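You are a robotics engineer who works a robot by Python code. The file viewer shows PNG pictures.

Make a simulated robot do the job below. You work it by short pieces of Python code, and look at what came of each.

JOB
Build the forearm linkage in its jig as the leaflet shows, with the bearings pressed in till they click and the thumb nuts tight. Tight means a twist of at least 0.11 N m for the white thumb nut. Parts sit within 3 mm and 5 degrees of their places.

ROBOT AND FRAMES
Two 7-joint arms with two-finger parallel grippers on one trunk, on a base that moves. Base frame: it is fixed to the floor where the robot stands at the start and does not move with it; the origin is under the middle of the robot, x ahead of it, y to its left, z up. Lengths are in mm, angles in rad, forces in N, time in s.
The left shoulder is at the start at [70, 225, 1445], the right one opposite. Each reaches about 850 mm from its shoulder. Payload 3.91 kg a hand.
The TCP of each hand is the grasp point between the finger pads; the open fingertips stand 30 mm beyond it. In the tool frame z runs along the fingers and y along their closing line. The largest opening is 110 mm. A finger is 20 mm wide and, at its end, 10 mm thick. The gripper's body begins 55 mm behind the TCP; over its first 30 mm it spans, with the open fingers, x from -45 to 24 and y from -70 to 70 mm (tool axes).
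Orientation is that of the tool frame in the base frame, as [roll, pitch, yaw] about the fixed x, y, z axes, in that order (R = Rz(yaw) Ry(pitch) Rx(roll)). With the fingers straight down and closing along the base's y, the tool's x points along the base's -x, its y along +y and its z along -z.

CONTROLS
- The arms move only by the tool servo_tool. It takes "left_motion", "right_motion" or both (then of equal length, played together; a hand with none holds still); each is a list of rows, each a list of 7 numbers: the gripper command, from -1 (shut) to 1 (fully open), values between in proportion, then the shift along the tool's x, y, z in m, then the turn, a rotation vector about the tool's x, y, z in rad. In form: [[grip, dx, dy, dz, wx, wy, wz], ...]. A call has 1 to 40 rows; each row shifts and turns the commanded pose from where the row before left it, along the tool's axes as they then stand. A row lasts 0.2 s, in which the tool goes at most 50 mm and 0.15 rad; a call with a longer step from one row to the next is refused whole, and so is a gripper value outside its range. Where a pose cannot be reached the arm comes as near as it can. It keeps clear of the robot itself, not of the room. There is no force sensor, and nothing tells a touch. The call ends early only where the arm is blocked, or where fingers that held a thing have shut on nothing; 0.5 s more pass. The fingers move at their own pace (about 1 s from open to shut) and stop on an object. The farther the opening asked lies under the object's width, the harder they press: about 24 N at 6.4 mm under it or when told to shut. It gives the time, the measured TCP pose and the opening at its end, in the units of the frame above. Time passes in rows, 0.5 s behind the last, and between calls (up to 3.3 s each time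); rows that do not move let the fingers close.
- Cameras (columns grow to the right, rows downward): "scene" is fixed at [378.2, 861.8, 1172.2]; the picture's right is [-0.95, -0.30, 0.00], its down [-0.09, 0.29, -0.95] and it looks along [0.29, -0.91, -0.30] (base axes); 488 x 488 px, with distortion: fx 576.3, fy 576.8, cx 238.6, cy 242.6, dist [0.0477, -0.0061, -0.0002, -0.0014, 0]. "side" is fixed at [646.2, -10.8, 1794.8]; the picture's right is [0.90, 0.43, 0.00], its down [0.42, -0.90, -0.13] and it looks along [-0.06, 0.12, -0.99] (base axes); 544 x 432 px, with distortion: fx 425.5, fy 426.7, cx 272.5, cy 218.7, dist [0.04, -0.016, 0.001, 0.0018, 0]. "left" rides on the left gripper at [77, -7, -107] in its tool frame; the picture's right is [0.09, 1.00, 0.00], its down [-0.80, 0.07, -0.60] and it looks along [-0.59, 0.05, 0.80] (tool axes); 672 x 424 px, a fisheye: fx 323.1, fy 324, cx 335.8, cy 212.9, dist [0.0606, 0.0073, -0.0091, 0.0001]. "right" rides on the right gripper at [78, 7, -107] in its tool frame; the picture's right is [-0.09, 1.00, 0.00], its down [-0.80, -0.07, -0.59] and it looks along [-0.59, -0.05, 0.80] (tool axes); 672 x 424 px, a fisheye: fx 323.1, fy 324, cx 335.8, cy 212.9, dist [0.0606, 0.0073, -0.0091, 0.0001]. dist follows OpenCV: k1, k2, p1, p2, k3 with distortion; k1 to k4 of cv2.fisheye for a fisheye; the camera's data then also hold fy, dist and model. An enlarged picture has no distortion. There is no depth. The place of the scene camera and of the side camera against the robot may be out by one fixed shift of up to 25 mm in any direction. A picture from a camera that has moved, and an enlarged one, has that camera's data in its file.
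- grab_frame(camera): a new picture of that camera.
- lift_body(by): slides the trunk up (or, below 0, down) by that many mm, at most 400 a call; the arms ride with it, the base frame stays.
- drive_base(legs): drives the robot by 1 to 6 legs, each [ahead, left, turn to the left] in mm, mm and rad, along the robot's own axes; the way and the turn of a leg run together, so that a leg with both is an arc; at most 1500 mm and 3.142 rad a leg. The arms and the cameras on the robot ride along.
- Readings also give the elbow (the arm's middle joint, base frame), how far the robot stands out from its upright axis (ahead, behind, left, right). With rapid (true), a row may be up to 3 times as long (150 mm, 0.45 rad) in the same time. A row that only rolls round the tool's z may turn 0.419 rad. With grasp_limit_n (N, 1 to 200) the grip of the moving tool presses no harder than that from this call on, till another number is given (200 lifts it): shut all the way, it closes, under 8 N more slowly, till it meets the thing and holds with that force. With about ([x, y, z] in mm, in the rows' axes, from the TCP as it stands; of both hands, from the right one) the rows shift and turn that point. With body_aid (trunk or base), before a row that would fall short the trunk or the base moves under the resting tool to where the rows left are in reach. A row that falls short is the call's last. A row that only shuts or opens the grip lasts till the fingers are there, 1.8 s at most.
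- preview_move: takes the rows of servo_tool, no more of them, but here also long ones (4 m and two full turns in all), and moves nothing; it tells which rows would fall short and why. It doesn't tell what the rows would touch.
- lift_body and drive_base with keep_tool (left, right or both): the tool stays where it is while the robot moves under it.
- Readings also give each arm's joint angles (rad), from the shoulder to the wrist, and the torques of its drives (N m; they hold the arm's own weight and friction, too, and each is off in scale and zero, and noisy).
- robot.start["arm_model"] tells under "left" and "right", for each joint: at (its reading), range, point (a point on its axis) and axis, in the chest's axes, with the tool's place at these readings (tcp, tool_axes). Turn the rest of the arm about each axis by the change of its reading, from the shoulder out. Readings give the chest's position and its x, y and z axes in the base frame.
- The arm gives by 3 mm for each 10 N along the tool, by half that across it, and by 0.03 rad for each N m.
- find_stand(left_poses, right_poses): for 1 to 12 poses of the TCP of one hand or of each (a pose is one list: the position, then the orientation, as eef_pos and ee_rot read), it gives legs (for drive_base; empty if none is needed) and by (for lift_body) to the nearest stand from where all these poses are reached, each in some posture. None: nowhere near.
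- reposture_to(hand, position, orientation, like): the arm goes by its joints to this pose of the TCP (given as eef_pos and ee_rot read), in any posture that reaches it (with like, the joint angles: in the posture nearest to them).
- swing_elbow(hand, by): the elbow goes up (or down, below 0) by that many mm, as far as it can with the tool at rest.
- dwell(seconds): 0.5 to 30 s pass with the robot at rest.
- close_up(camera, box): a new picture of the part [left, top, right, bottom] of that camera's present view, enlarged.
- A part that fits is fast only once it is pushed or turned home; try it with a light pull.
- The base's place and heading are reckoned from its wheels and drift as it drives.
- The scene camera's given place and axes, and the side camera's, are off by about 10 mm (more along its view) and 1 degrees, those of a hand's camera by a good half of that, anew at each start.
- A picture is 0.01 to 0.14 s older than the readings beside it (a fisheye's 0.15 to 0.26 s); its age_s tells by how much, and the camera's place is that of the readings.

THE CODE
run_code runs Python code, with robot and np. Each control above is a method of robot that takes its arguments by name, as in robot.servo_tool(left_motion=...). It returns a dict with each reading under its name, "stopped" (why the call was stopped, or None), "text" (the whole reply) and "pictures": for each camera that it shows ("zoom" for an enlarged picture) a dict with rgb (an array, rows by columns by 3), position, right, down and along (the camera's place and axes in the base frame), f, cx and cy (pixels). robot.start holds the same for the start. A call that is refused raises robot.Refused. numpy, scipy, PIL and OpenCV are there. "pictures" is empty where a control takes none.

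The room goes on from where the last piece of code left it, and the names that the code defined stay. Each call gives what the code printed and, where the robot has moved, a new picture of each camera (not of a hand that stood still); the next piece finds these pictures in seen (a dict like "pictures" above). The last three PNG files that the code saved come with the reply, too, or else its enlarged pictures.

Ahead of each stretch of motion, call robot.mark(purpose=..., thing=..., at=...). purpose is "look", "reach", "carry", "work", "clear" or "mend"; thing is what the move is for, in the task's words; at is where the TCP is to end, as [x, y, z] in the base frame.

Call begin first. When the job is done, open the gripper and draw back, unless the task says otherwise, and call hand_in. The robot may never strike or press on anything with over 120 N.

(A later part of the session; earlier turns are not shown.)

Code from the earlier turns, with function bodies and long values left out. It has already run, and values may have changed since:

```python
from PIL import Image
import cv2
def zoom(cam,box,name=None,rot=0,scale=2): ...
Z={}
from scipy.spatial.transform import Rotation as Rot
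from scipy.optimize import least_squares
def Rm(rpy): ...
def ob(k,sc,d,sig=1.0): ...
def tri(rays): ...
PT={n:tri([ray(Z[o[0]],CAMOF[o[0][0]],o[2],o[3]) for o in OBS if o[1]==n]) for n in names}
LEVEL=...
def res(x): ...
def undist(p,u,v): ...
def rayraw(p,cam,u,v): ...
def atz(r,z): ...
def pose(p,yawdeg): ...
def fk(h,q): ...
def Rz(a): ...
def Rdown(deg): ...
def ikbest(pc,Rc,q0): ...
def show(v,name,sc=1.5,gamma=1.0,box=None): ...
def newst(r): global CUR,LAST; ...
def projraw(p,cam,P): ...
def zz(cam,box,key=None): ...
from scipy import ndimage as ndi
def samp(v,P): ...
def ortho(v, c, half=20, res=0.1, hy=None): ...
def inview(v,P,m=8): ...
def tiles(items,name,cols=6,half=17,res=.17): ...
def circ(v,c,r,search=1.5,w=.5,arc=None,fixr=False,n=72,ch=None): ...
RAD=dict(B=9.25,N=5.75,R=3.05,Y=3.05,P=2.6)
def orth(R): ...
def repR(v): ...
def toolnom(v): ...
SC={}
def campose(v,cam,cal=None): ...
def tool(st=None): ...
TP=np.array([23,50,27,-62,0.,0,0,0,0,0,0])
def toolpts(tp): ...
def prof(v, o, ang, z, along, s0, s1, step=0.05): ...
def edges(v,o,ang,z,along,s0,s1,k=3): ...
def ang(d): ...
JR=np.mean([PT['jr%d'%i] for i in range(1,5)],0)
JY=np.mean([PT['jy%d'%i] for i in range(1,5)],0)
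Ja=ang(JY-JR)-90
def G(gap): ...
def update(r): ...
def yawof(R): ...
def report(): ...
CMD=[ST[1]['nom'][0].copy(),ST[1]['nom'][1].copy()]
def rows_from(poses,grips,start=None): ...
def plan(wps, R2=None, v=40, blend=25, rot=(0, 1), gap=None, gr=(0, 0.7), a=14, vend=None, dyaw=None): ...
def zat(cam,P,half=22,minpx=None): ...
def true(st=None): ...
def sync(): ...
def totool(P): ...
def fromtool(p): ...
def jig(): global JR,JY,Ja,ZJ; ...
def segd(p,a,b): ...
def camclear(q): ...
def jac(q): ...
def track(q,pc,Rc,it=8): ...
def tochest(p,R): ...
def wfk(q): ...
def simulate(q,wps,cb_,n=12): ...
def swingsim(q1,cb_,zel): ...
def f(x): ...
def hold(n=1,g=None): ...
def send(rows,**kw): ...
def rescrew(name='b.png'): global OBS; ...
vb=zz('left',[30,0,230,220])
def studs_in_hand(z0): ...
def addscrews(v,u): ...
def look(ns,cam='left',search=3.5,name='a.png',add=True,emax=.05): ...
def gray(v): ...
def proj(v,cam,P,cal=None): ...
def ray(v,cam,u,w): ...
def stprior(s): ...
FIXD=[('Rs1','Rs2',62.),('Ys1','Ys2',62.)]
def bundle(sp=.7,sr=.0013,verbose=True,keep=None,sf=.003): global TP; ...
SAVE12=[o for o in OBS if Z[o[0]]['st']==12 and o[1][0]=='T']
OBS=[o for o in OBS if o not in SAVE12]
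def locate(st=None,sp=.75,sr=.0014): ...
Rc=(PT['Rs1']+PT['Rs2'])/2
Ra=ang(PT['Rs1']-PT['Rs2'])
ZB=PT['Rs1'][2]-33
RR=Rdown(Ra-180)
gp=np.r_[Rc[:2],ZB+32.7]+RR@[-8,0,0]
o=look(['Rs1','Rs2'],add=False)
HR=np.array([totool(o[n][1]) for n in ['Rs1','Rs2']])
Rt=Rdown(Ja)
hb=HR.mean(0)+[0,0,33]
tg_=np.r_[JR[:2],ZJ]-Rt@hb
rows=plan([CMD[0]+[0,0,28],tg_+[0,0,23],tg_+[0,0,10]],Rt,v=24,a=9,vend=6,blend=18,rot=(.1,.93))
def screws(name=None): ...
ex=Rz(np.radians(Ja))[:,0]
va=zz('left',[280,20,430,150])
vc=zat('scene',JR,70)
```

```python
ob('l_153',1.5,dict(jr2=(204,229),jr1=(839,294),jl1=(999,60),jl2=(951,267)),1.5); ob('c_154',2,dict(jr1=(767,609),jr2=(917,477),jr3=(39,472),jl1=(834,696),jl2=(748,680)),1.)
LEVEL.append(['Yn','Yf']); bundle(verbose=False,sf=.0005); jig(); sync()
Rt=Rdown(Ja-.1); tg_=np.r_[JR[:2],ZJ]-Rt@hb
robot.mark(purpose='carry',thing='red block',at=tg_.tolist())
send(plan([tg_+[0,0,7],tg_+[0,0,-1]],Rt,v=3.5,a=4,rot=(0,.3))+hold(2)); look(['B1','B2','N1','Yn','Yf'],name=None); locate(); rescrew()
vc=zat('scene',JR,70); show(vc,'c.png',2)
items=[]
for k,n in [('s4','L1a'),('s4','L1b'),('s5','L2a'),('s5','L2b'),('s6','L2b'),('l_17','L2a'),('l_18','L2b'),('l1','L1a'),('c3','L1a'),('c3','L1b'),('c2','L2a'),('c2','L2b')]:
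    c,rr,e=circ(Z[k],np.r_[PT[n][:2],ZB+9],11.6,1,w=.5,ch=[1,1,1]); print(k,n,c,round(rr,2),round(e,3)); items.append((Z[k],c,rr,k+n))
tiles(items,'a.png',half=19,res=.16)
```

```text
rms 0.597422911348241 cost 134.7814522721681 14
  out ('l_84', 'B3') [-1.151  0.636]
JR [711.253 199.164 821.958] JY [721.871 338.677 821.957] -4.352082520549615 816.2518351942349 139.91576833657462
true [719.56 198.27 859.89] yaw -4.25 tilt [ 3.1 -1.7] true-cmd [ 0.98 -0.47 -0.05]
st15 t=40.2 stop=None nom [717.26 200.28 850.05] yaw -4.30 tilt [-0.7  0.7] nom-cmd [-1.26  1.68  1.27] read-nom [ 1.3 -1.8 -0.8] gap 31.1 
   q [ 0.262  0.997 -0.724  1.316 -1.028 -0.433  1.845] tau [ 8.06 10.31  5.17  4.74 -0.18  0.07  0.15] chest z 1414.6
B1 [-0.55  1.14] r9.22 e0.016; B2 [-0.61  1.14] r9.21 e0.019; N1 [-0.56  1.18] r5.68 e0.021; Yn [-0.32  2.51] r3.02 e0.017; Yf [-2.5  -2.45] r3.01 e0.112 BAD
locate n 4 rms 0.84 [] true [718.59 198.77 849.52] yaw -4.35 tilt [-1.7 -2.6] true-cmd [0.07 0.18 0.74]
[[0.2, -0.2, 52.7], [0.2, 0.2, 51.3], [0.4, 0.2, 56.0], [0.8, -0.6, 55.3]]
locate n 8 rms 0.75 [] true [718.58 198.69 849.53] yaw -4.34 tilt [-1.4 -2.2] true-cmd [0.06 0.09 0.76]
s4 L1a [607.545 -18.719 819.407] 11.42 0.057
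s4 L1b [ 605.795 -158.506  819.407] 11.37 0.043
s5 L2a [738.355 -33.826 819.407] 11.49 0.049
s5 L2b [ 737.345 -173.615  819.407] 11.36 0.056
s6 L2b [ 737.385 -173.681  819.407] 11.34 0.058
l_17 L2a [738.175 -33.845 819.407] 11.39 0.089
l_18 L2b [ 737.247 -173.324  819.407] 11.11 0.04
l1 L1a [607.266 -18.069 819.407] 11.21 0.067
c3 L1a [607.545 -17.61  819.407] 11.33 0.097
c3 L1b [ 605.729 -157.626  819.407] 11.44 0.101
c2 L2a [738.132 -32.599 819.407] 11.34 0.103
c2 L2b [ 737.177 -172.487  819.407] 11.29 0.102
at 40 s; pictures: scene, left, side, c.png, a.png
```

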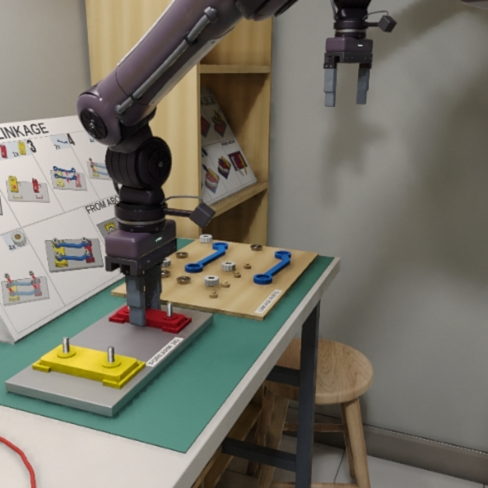

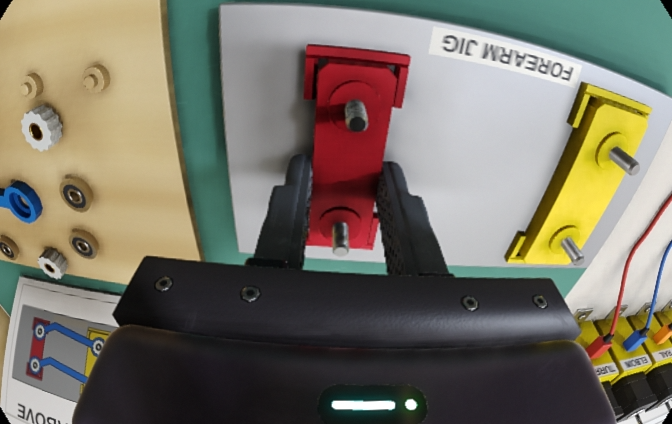

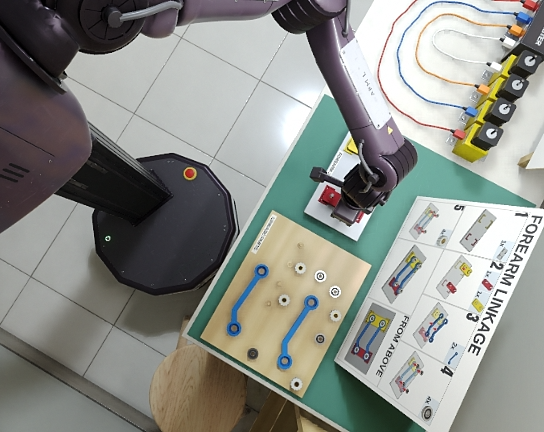

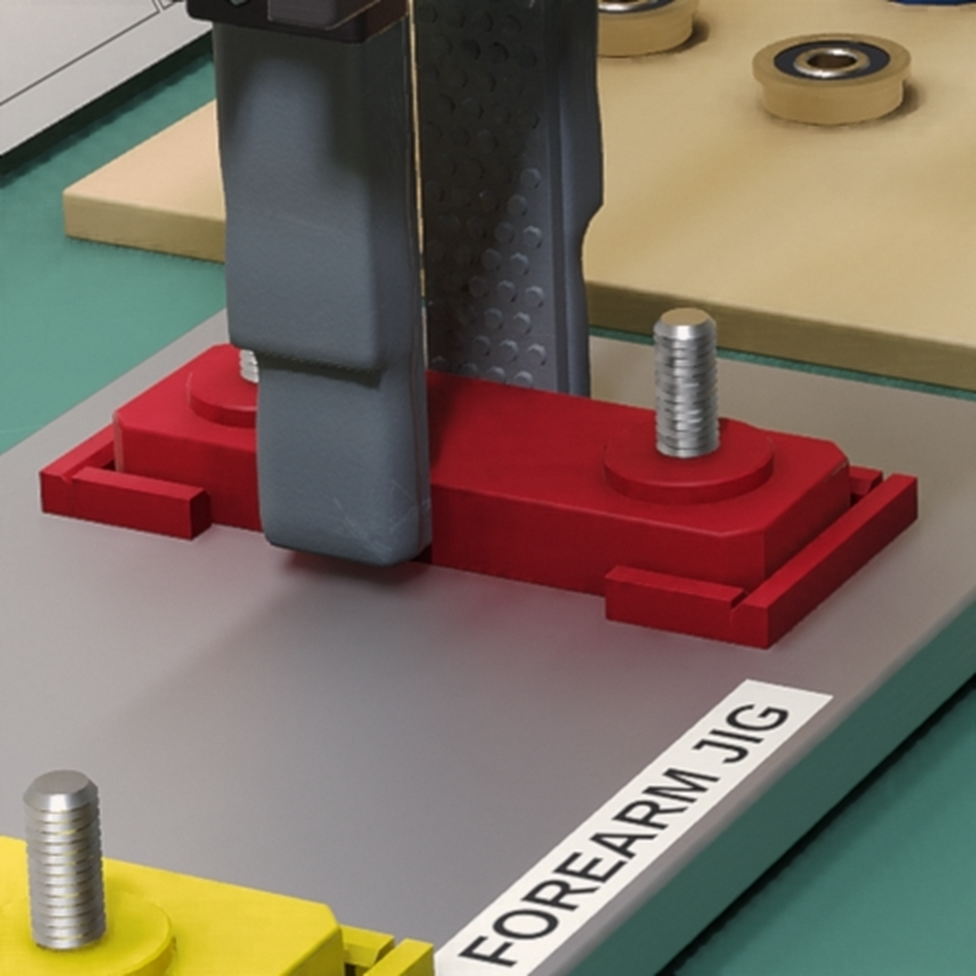

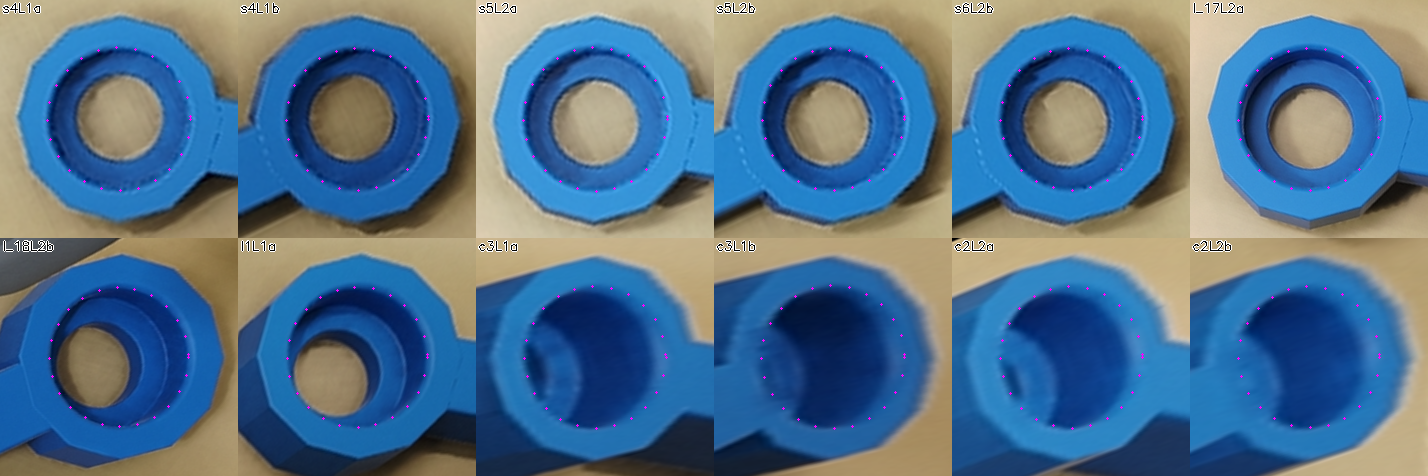

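```python
LP=np.array([16.4,-31.,18.,6.,9.,7.,2.5])  # eye radius, bend x, bend y, half bar, height, hole radius, floor
def linkpts(lp):
    Rr,bx,by,hw,H,rh,hf=lp; P=[];N=[];top=[]
    for cx in (70,-70):
        db=np.array([bx-cx,by]); db=db/np.linalg.norm(db); db0=np.array([-31.-cx,18]); db0/=np.linalg.norm(db0)
        for k in range(12):
            a0,a1=np.radians(30*k),np.radians(30*k+30); A=Rr*np.array([np.cos(a0),np.sin(a0)]); B=Rr*np.array([np.cos(a1),np.sin(a1)]); n=(A+B)/np.linalg.norm(A+B)
            for s in (.2,.4,.6,.8):
                p=A+(B-A)*s
                if p@db0/np.linalg.norm(p)<.72: P.append(p+[cx,0]);N.append(n);top.append(H)
        for a in np.arange(0,6.28,.2618): n=np.array([np.cos(a),np.sin(a)]); P.append(rh*n+[cx,0]);N.append(-n);top.append(hf)
        nn=np.array([-db[1],db[0]])
        for s in (np.arange(24,95,4) if cx>0 else np.arange(22,37,2)):
            for sg in (1,-1): P.append([cx,0]+db*s+sg*hw*nn);N.append(sg*nn);top.append(H)
    z=np.zeros((len(P),1)); return np.hstack([P,z]),np.hstack([N,z]),np.array(top)
def blue(c): return (c[...,2]-c[...,0])/(c[...,2]+c[...,0]+25)
def linkedges(v,x,lp,w):
    P,N,top=linkpts(lp); R=Rot.from_euler('xyz',x[3:6]).as_matrix(); c=(campose(v,v['cam'])[0]-x[:3])@R
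    back=((c-P)*N).sum(1)<0; P=P.copy(); P[:,2]=np.where(back,top,0); W=x[:3]+P@R.T; Nw=N@R.T
    s=np.arange(-w,w+.001,.04); C=samp(v,W[:,None]+s[None,:,None]*Nw[:,None]); b=blue(C); d=C[...,2]-C[...,0]
    g=-ndi.gaussian_filter1d(d,2.5,axis=1,order=1); mx=g.max(1); wt=np.clip(g-.5*mx[:,None],0,None)+1e-9; e=(wt*s).sum(1)/wt.sum(1)
    uv=proj(v,v['cam'],W); Hh,Ww=v['rgb'].shape[:2]
    ok=(b[:,0]>.25)&(b[:,-1]<.12)&(uv[:,0]>4)&(uv[:,0]<Ww-4)&(uv[:,1]>4)&(uv[:,1]<Hh-4)&(np.abs(e)<w*.9)
    return ok,back,proj(v,v['cam'],W+e[:,None]*Nw)
def fitlink(views,x,free=(0,1,5),fl=(),ws=(2.5,1,.7),prior=None,verbose=True):
    x=np.array(x,float); lp=LP.copy(); free=list(free); fl=list(fl); xp=x.copy()
    for w in ws:
        E=[linkedges(v,x,lp,w) for v in views]
        def res(y):
            x[free]=y[:len(free)]; lp[fl]=y[len(free):]; P,N,top=linkpts(lp); R=Rot.from_euler('xyz',x[3:6]).as_matrix(); r=[]; T=np.cross([0,0,1],N)@R.T
            for v,(ok,back,uv) in zip(views,E):
                Q=P.copy(); Q[:,2]=np.where(back,top,0); W=x[:3]+Q@R.T; u=proj(v,v['cam'],W); t=proj(v,v['cam'],W+T*.2)-u; t/=np.linalg.norm(t,axis=1)[:,None]
                sc=np.linalg.norm(W-campose(v,v['cam'])[0],axis=1)/v['f']
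                r.append((((uv-u)[:,0]*t[:,1]-(uv-u)[:,1]*t[:,0])*sc)[ok])
            if prior is not None: r.append(((x-xp)/prior*.1)[free])
            return np.concatenate(r)
        so=least_squares(res,np.r_[x[free],lp[fl]],loss='cauchy',f_scale=.12*w+.03,x_scale='jac'); res(so.x)
    if verbose: print('link',x[:3].round(2),np.degrees(x[3:]).round(2),lp[fl].round(2),'n',[int(e[0].sum()) for e in E],'med %.3f'%np.median(np.abs(so.fun)))
    return x,lp
def drawlink(v,x,name,sc=1.5):
    im=cv2.resize(v['rgb'],None,fx=sc,fy=sc,interpolation=cv2.INTER_CUBIC); ok,back,_=linkedges(v,x,LP,.7); P,N,top=linkpts(LP); P[:,2]=np.where(back,top,0)
    for u,o in zip((proj(v,v['cam'],x[:3]+Rot.from_euler('xyz',x[3:]).apply(P))+.5)*sc-.5,ok): cv2.circle(im,(int(round(u[0])),int(round(u[1]))),1,(255,0,255) if o else (0,255,0),-1)
    Image.fromarray(im).save(name)
ZB=PT['Rs1'][2]-33
def l0(n): return np.r_[(PT[n+'a']+PT[n+'b'])[:2]/2,ZB,0,0,np.radians(ang(PT[n+'a']-PT[n+'b']))]
X2,LP=fitlink([Z[k] for k in ('s5','s6')],l0('L2'),fl=(0,1,2,3,5),ws=(4,2.5,1,.7))
X2,LP=fitlink([Z[k] for k in ('s5','s6','l_17','l_18','c2')],X2,fl=(0,1,2,3,4,5,6)); X1,_=fitlink([Z[k] for k in ('s4','l1','c3')],l0('L1')); drawlink(Z['s5'],X2,'a.png',2); drawlink(Z['l_17'],X2,'b.png')
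```

```text
link [ 738.15 -104.01  810.28] [ 0.    0.   89.55] [ 16.28 -34.58  16.99   5.64   7.02] n [171, 100] med 0.039
link [ 738.15 -104.05  810.28] [ 0.    0.   89.55] [ 16.34 -34.48  16.99   5.67   8.51   7.03   2.43] n [171, 100, 63, 79, 86] med 0.046
link [606.74 -88.85 810.28] [ 0.    0.   89.23] [] n [155, 70, 76] med 0.042
at 40 s; pictures: a.png, b.png
```

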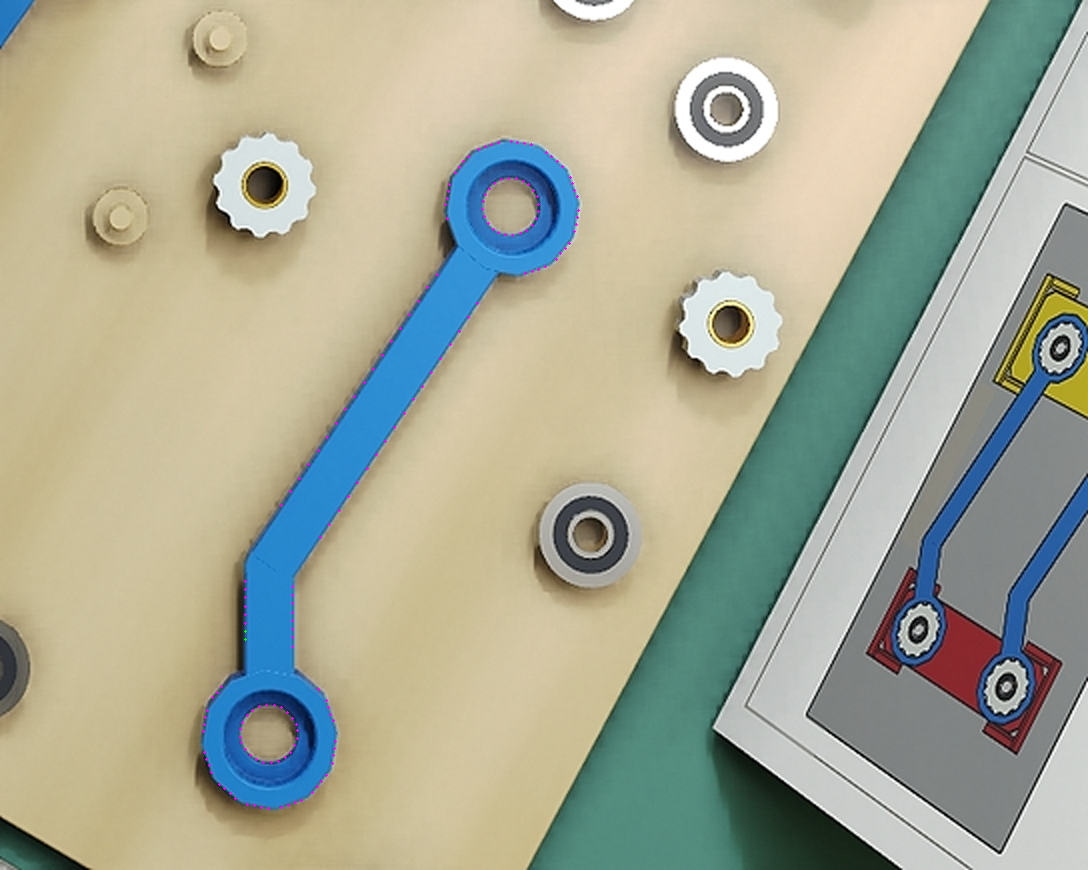

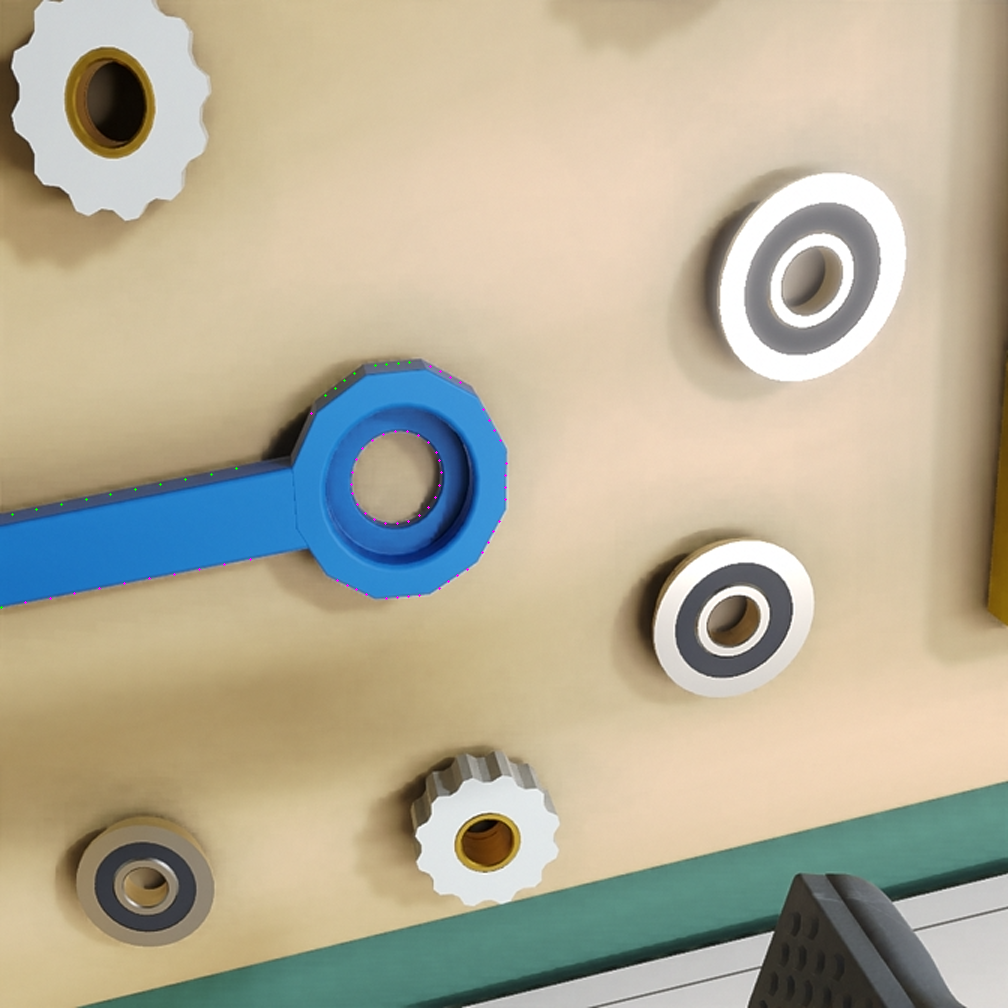

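```python
def linkgrip(X,gx=0.,h=2.8):
    R=Rz(X[5]); p=X[:3]+R@[gx,LP[2]*(70-gx)/(70-LP[1]),30+h]; return p,np.degrees(X[5]-np.arctan2(LP[2],70-LP[1]))-180
gp,yw=linkgrip(X2); print(gp,yw)
PT['Rn']=fromtool(HR[0]); PT['Rf']=fromtool(HR[1])
robot.mark(purpose='clear',thing='red block',at=(CMD[0]+[0,0,40]).tolist())
send(hold(1,G(42)),quiet=True)
robot.mark(purpose='reach',thing='blue link',at=gp.tolist())
rows=plan([CMD[0]+[0,0,46],np.r_[gp[:2],880],gp],Rdown(yw),v=34,a=10,vend=6,blend=20,rot=(.11,.93),gap=26,gr=(.3,1)); print(len(rows))
send(rows+hold(2));
look(['B1','B2','N1','N2','N3','B3'],name=None); locate(); rescrew()
look(['Rn','Rf','Yn','Yf'],cam='scene',search=1.2,name=None); look(['Rn','Rf','Yn','Yf'],cam='side',search=1.2,name='b.png')
vc=zat('scene',gp-[0,0,25],50); show(vc,'c.png',2)
```

```text
[ 726.77  -103.957  843.078] -99.68962319627953
18
st17 t=45.8 stop=None nom [ 725.37 -105.21  845.06] yaw -99.72 tilt [-0.2 -0.7] nom-cmd [-1.4  -1.25  1.98] read-nom [-0.3  0.6 -1.5] gap 26.0 
   q [ 0.827  0.297 -1.203  0.808 -1.087 -0.552  0.508] tau [16.72  0.36  4.8   5.43 -0.08 -0.07  0.12] chest z 1413.6
B1 n/a; B2 n/a; N1 n/a; N2 [-0.97 -0.94] r5.78 e0.015; N3 [ 0.17 -0.63] r5.76 e0.011; B3 [ 0.13 -1.26] r9.33 e0.009
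locate n 3 rms 0.35 [] true [ 725.37 -105.17  843.82] yaw -99.79 tilt [ 0.  -0.6] true-cmd [-1.4  -1.22  0.74]
[[2.6, 1.0, 74.0], [2.2, 1.0, 79.0], [2.0, 1.0, 75.5], [1.6, 0.4, 69.9]]
locate n 7 rms 0.73 [] true [ 725.21 -105.25  843.59] yaw -99.74 tilt [4.5 1.1] true-cmd [-1.56 -1.29  0.52]
Rn [ 0.1  -0.62] r2.99 e0.057 BAD; Rf [-0.15 -0.45] r3.00 e0.041; Yn [-0.   -0.01] r2.98 e0.043; Yf [ 0.09 -0.02] r3.00 e0.041
Rn [-0.24  0.12] r3.03 e0.027; Rf [-0.37  0.12] r3.05 e0.041; Yn [0.01 0.25] r3.00 e0.037; Yf [0.06 0.31] r3.00 e0.026
at 46 s; pictures: scene, left, side, b.png, c.png
```

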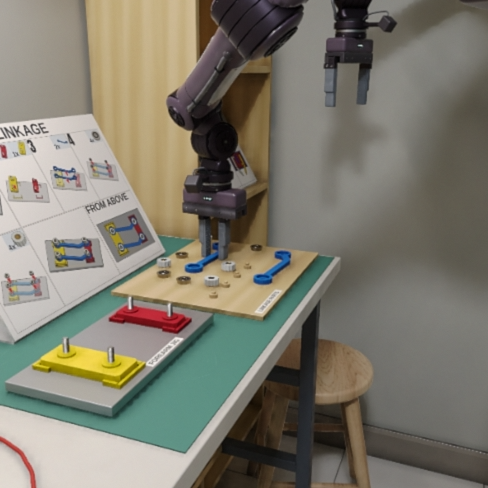

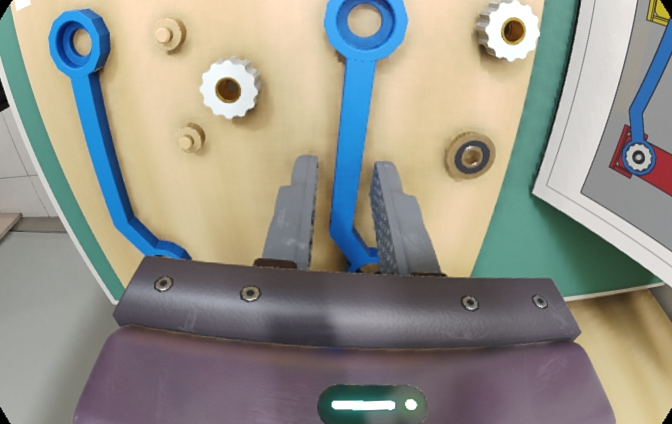

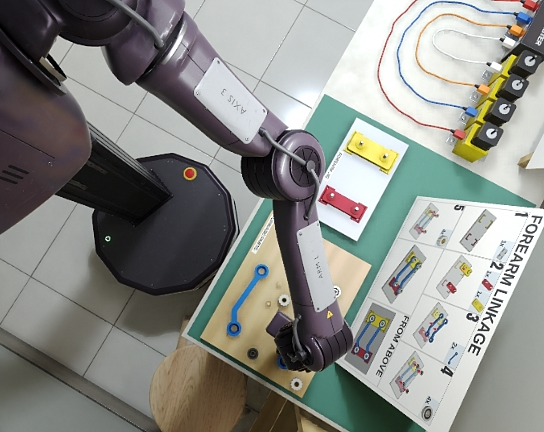

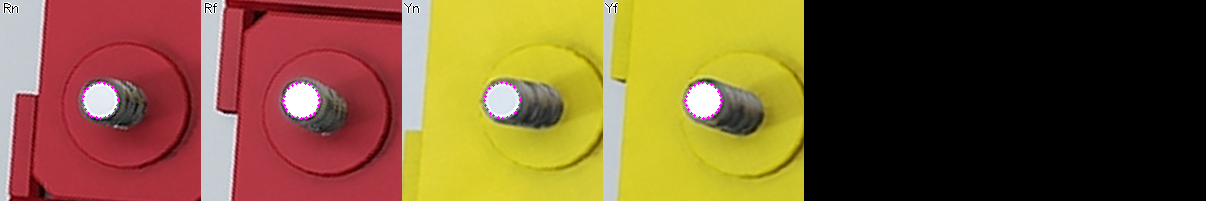

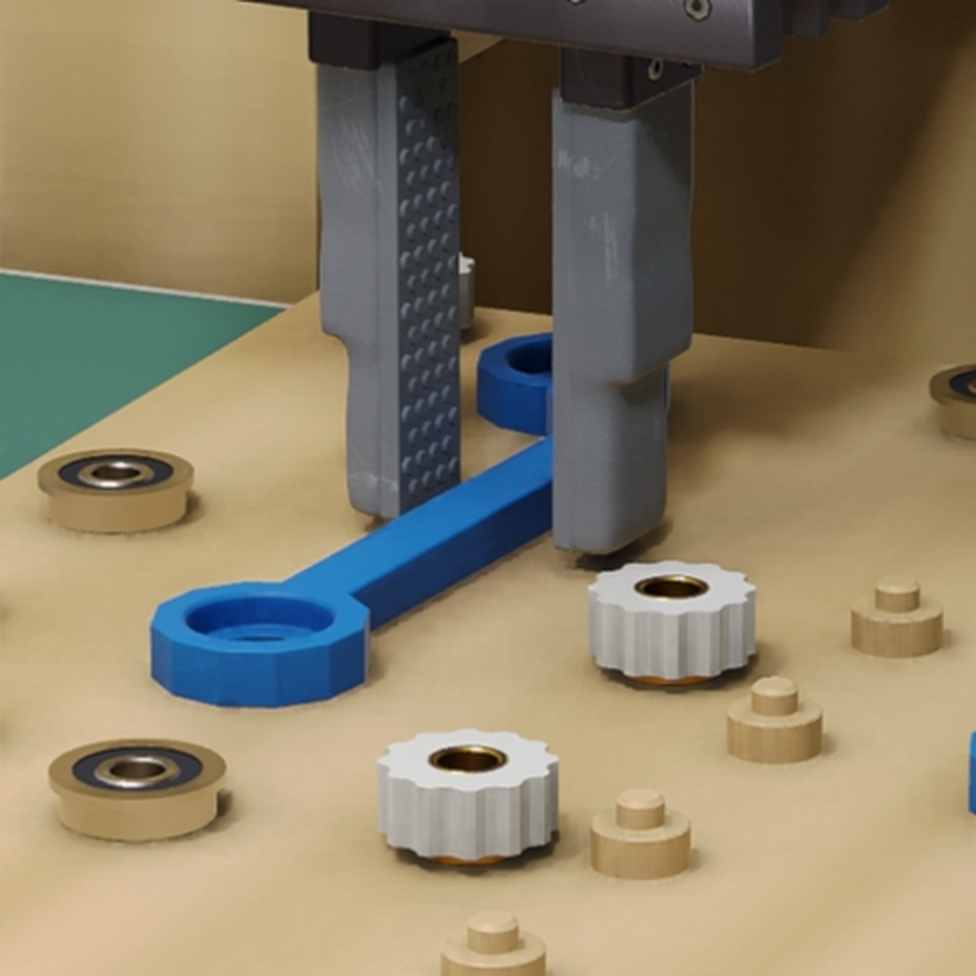

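```python
OBS=[o for o in OBS if not(Z[o[0]]['st']==17 and o[1][0]=='T')]; locate(); sync()
gp,yw=linkgrip(X2,h=2.0)
robot.mark(purpose='reach',thing='blue link',at=gp.tolist())
send(plan([gp],Rdown(yw),v=3,a=6)+hold(1)+hold(1,-1)+hold(2))
look(['N2','N3','B3','P3','P4'],name=None); locate(); rescrew()
LEVEL[-1]=['Yn','Yf','Rn','Rf']; FIXD+=[('Yn','Yf',62.),('Rn','Rf',62.)]; bundle(verbose=False,sf=.0005); jig(); ZB=PT['Rs1'][2]-33
for n in ('Yn','Yf','Rn','Rf'): print(n,PT[n])
print(np.linalg.norm(PT['Yn']-PT['Rn']),np.linalg.norm(PT['Yf']-PT['Rf']),ZB)
def linkviews(X):
    R=Rot.from_euler('xyz',X[3:]).as_matrix()
    return [zz('left',[300,0,430,80]),zz('left',[280,70,420,280]),zat('scene',[X[:3]+R@[70,0,5],X[:3]+R@[-70,0,5]],22)]
X2[2]=ZB; vs=linkviews(X2); X2g,_=fitlink(vs,X2); fitlink(vs,X2g,free=range(6),prior=np.array([2,2,1,.02,.01,.02]))
def inhand(X): t,R=true(); return (X[:3]-t)@R, R.T@Rot.from_euler('xyz',X[3:]).as_matrix()
def fromhand(H): t,R=true(); return np.r_[t+R@H[0],Rot.from_matrix(R@H[1]).as_euler('xyz')]
HL=inhand(X2g); print(HL); drawlink(vs[0],X2g,'a.png',1); drawlink(vs[1],X2g,'b.png',1); drawlink(vs[2],X2g,'c.png',1.5)
```

```text
locate n 3 rms 0.35 [] true [ 725.37 -105.17  843.82] yaw -99.79 tilt [ 0.  -0.6] true-cmd [-1.4  -1.22  0.74]
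true [ 725.37 -105.17  843.82] yaw -99.79 tilt [ 0.  -0.6] true-cmd [-1.4  -1.22  0.74]
st18 t=47.5 stop=None nom [ 727.41 -102.88  843.69] yaw -99.71 tilt [-0.   1.4] nom-cmd [0.64 1.08 1.41] read-nom [-1.5 -0.2 -1.6] gap 10.9 
   q [ 0.829  0.293 -1.204  0.794 -1.084 -0.546  0.499] tau [17.2  -0.75  4.59  5.59 -0.12 -0.02  0.06] chest z 1413.6
N2 [ 0.02 -0.24] r5.79 e0.015; N3 [1.25 0.13] r5.77 e0.014; B3 [ 1.21 -0.58] r9.34 e0.006; P3 [ 3.01 -3.69] r2.79 e0.134 BAD; P4 [-0.29 -0.68] r2.63 e0.009
locate n 4 rms 0.95 [] true [ 726.35 -103.56  842.34] yaw -99.83 tilt [0.1 1.5] true-cmd [-0.42  0.39  0.07]
[[1.4, 0.2, 77.3], [1.0, 0.2, 76.7], [0.8, 0.4, 77.5], [0.4, 0.0, 76.4]]
locate n 8 rms 0.78 [] true [ 726.29 -103.59  842.3 ] yaw -99.81 tilt [1.5 2.2] true-cmd [-0.48  0.37  0.02]
rms 0.5938631164096961 cost 145.4885570728038 15
  out ('l_84', 'B3') [-1.19   0.705]
JR [711.173 199.235 822.033] JY [721.846 338.757 822.032] -4.374300025411557 816.3395772598346 139.9304283066155
Yn [691.29  341.323 849.319]
Yf [753.108 336.593 849.297]
Rn [679.997 201.656 849.309]
Rf [741.822 197.02  849.311]
140.12241652444044 140.02870360111953 810.385903250457
link [ 737.64 -104.01  810.39] [ 0.   0.  89.5] [] n [66, 38, 63] med 0.084
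link [ 737.65 -103.97  810.46] [-0.14  0.05 89.52] [] n [66, 37, 62] med 0.081
(array([ 1.513, 11.349, 32.016]), array([[ 0.987, -0.161,  0.001],
       [-0.161, -0.987,  0.001],
       [ 0.001, -0.001, -1.   ]]))
at 48 s; pictures: scene, left, side, a.png, b.png, c.png
```

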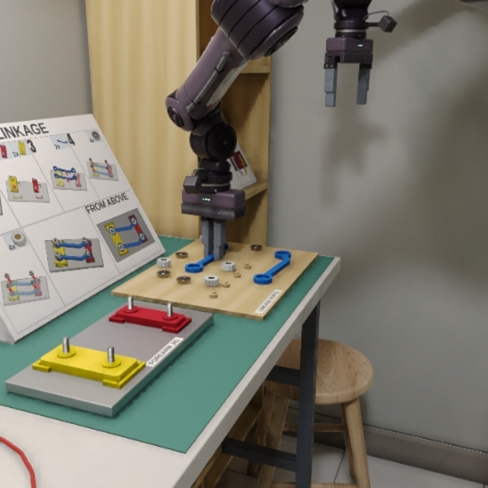

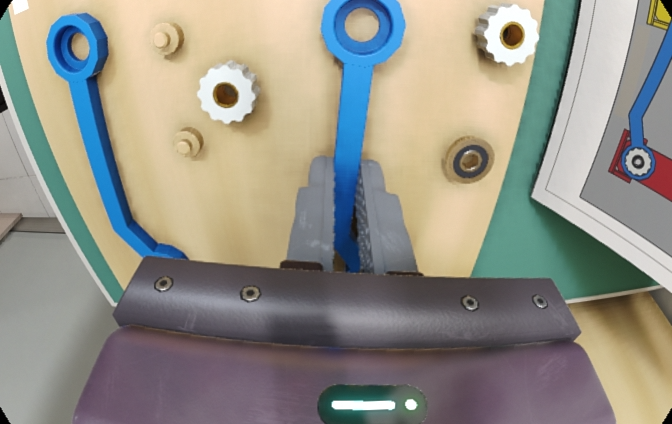

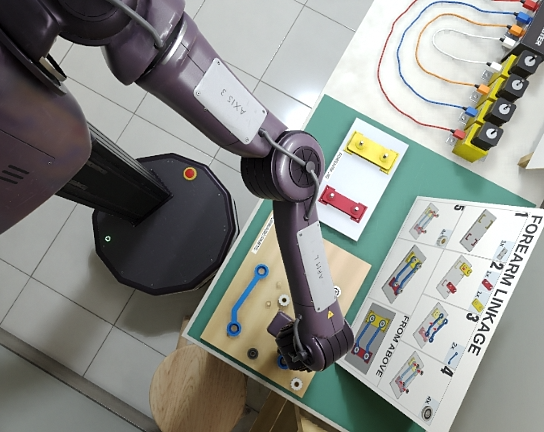

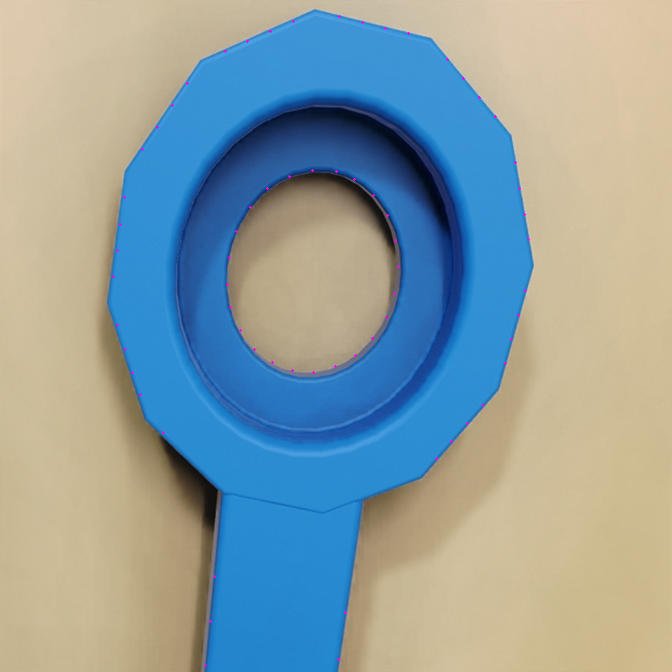

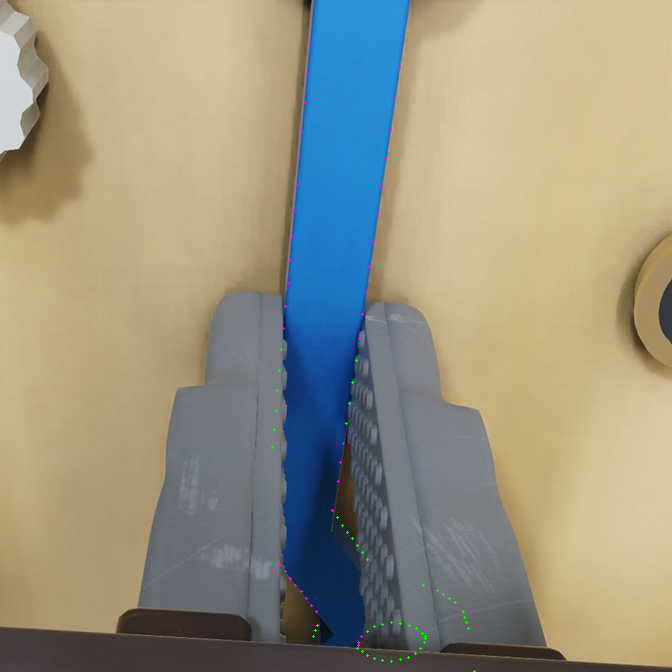

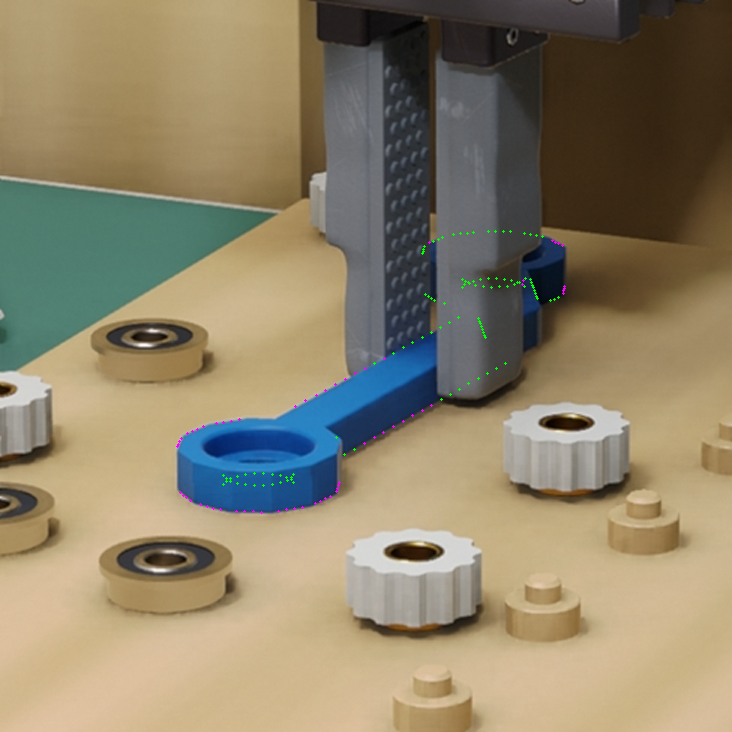

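```python
def linktarget(a,b,H,z):
    Rl=Rz(np.radians(ang(PT[a]-PT[b]))); c=np.r_[(PT[a]+PT[b])[:2]/2,z]; R=Rl@H[1].T; return c-R@H[0],R
for z_ in (14,14.5,15): print(z_,circ(Z['c2'],np.r_[PT['Rs1'][:2],ZB+z_],11,0,w=.8,arc=[(40,180)]),PT['Rs1'])
sync(); tg_,Rt=linktarget('Yf','Rf',HL,ZJ+14.5); print(tg_,yawof(Rt))
robot.mark(purpose='carry',thing='blue link',at=tg_.tolist())
rows=plan([CMD[0]+[0,0,30],[735,30,892],np.r_[tg_[:2],894],tg_+[0,0,7]],Rt,v=30,a=9,vend=4,blend=11,rot=(.1,.7)); print(len(rows))
send(rows+hold(4)); look(['Yf','Yn'],name=None); locate(); rescrew()
X=fromhand(HL); vs=linkviews(X); Xn,_=fitlink(vs,X,free=range(6),prior=np.array([2,2,1,.01,.01,.02])); print(X[:3],np.degrees(X[3:]))
def eyes(X,a,b):
    R=Rot.from_euler('xyz',X[3:]).as_matrix(); e=[X[:3]+R@[70,0,0]-PT[a],X[:3]+R@[-70,0,0]-PT[b]]; print('eye-stud',e[0].round(2),e[1].round(2)); return e
eyes(Xn,'Yf','Rf'); drawlink(vs[0],Xn,'a.png',1); drawlink(vs[2],Xn,'c.png',2)
```

```text
14 (array([626.834,  90.371, 824.386]), np.float64(10.753499825315535), np.float64(0.04498941155769397)) [626.557  90.996 843.386]
14.5 (array([626.533,  91.412, 824.886]), np.float64(10.83596747604376), np.float64(0.04422966752383096)) [626.557  90.996 843.386]
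15 (array([626.281,  92.239, 825.386]), np.float64(11.012330591263074), np.float64(0.06666494017196094)) [626.557  90.996 843.386]
true [ 726.16 -103.62  842.39] yaw -99.76 tilt [1.1 1.3] true-cmd [-0.61  0.34  0.11]
[736.047 268.022 862.843] -103.88902712636941
20
st19 t=53.0 stop=None nom [736.71 268.45 869.33] yaw -103.82 tilt [-0.9 -0.3] nom-cmd [ 0.66  0.43 -0.51] read-nom [-0.6  0.3 -0.2] gap 10.9 
   q [ 0.504  1.197 -1.126  1.293 -0.922 -0.162  0.155] tau [ 9.89 11.02  5.99  2.15 -0.2  -0.08  0.05] chest z 1413.3
Yf [ 0.14 -1.58] r3.01 e0.014; Yn [-0.29 -1.68] r3.21 e0.080 BAD
locate n 1 rms 0.05 [] true [736.06 269.59 869.18] yaw -103.91 tilt [-1.4 -0.3] true-cmd [ 0.01  1.56 -0.66]
[[4.2, -1.0, 64.3], [3.6, -0.8, 62.9], [3.0, -0.6, 60.7], [3.2, -1.0, 62.3]]
locate n 5 rms 0.95 [] true [735.9 269.5 869.1] yaw -103.93 tilt [2.3 5.6] true-cmd [-0.15  1.48 -0.74]
link [747.49 268.43 837.35] [-1.27  0.07 85.38] [] n [62, 42, 51] med 0.125
[747.35  268.414 837.107] [-0.043 -0.253 85.336]
eye-stud [  0.03   1.61 -12.03] [  0.03   1.64 -11.87]
at 53 s; pictures: scene, left, side, a.png, c.png
```

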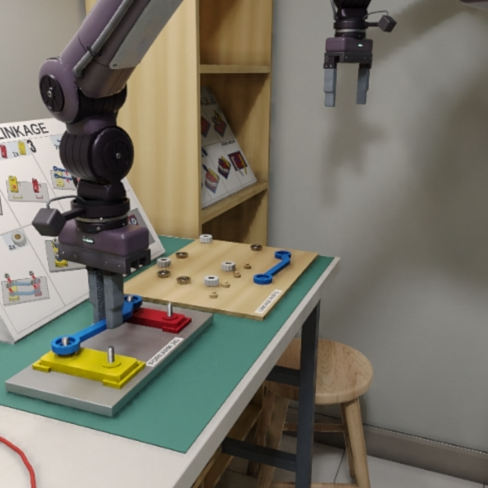

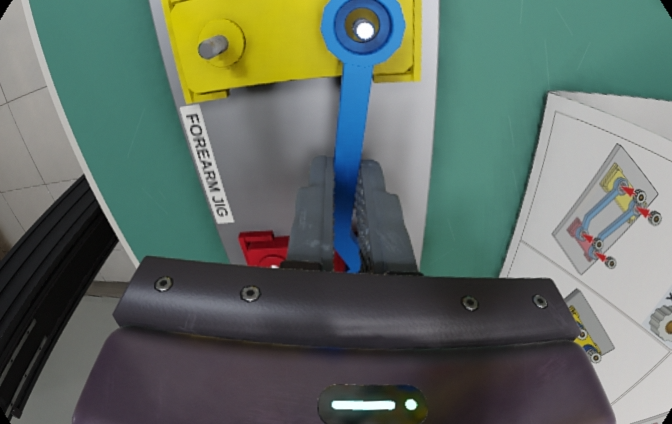

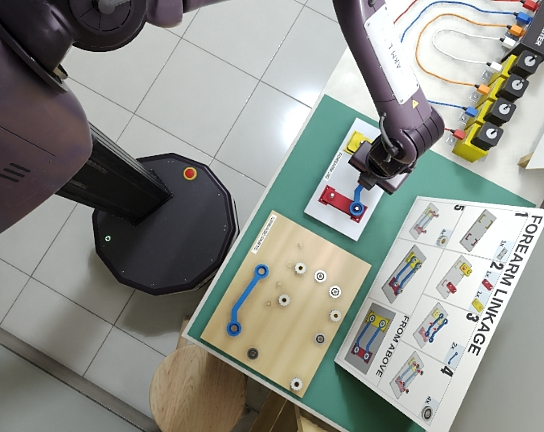

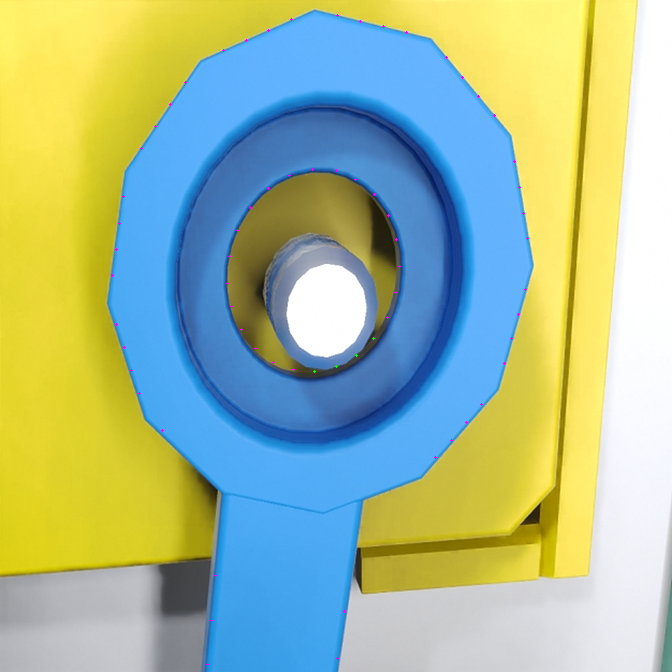

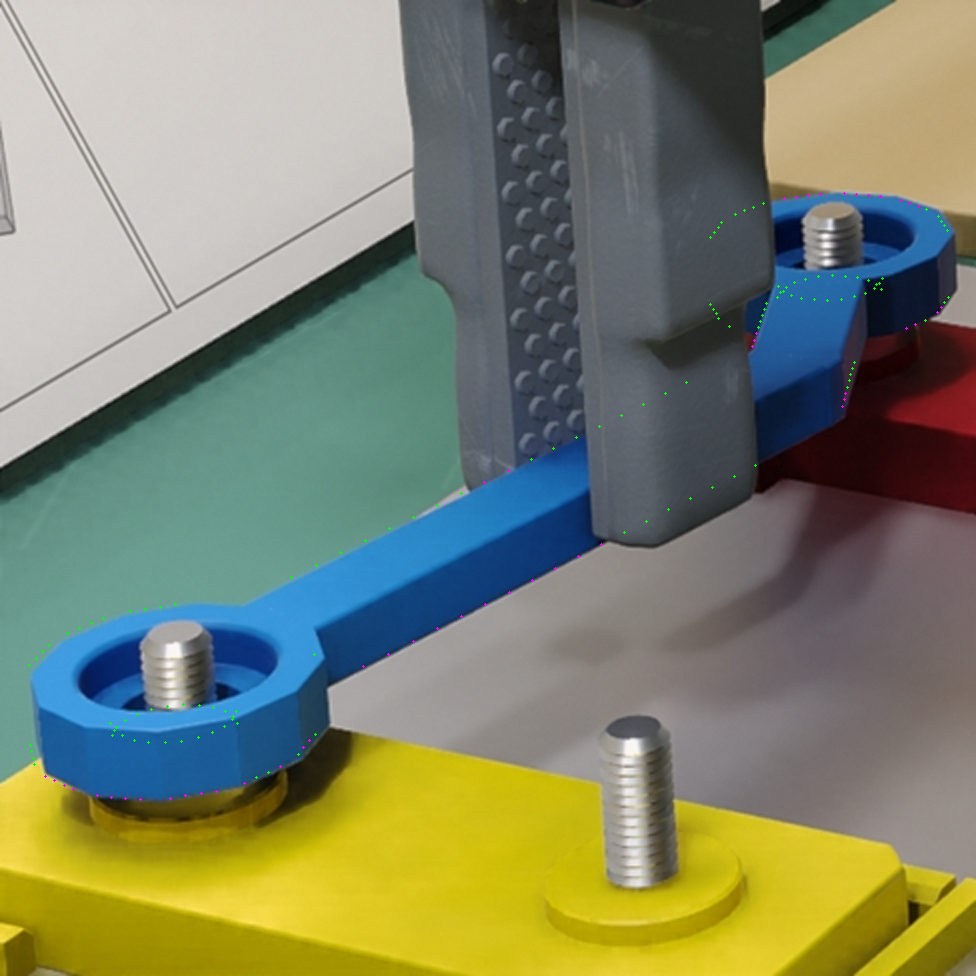

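```python
def noscrew():
    global OBS
    OBS=[o for o in OBS if not(Z[o[0]]['st']==CUR and o[1][0]=='T' and Z[o[0]]['cam']=='scene')]
noscrew(); locate(); look(['Yn'],search=.6,name=None); va=zz('left',[150,90,290,260]); show(va,'a.png'); print(va['key'],{n:((proj(va,'left',PT[n])+.5)*1.5-.5).round(0).tolist() for n in PT if n[0]=='j' and inview(va,PT[n])})
locate()
vsd=zat('side',PT['Rf'],30); X=fromhand(HL); eyes(X,'Yf','Rf')
Xs,_=fitlink([vsd],X,free=(0,1)); eyes(Xs,'Yf','Rf'); drawlink(vsd,Xs,'b.png',2)
Xs,_=fitlink([vs[2]],X,free=(0,2,5)); eyes(Xs,'Yf','Rf');
```

```text
locate n 1 rms 0.05 [] true [736.06 269.59 869.18] yaw -103.91 tilt [-1.4 -0.3] true-cmd [ 0.01  1.56 -0.66]
Yn [-0.33 -0.01] r3.20 e0.084 BAD
l_193 {'jl1': [544.0, 795.0], 'jl2': [639.0, 789.0], 'jl3': [284.0, 133.0], 'jl4': [408.0, 124.0], 'jr1': [660.0, 871.0], 'jy2': [329.0, 117.0]}
locate n 1 rms 0.05 [] true [736.06 269.59 869.18] yaw -103.91 tilt [-1.4 -0.3] true-cmd [ 0.01  1.56 -0.66]
eye-stud [ -0.05   1.5  -12.27] [ -0.09   1.53 -12.04]
link [747.46 267.49 837.15] [ 0.14  0.1  85.36] [] n [72] med 0.115
eye-stud [  0.02   0.67 -12.27] [ -0.03   0.7  -12.04]
link [746.7  268.32 837.44] [ 0.14  0.1  85.6 ] [] n [57] med 0.078
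eye-stud [ -1.04   1.52 -11.98] [ -0.49   1.5  -11.75]
at 53 s; pictures: a.png, b.png
```

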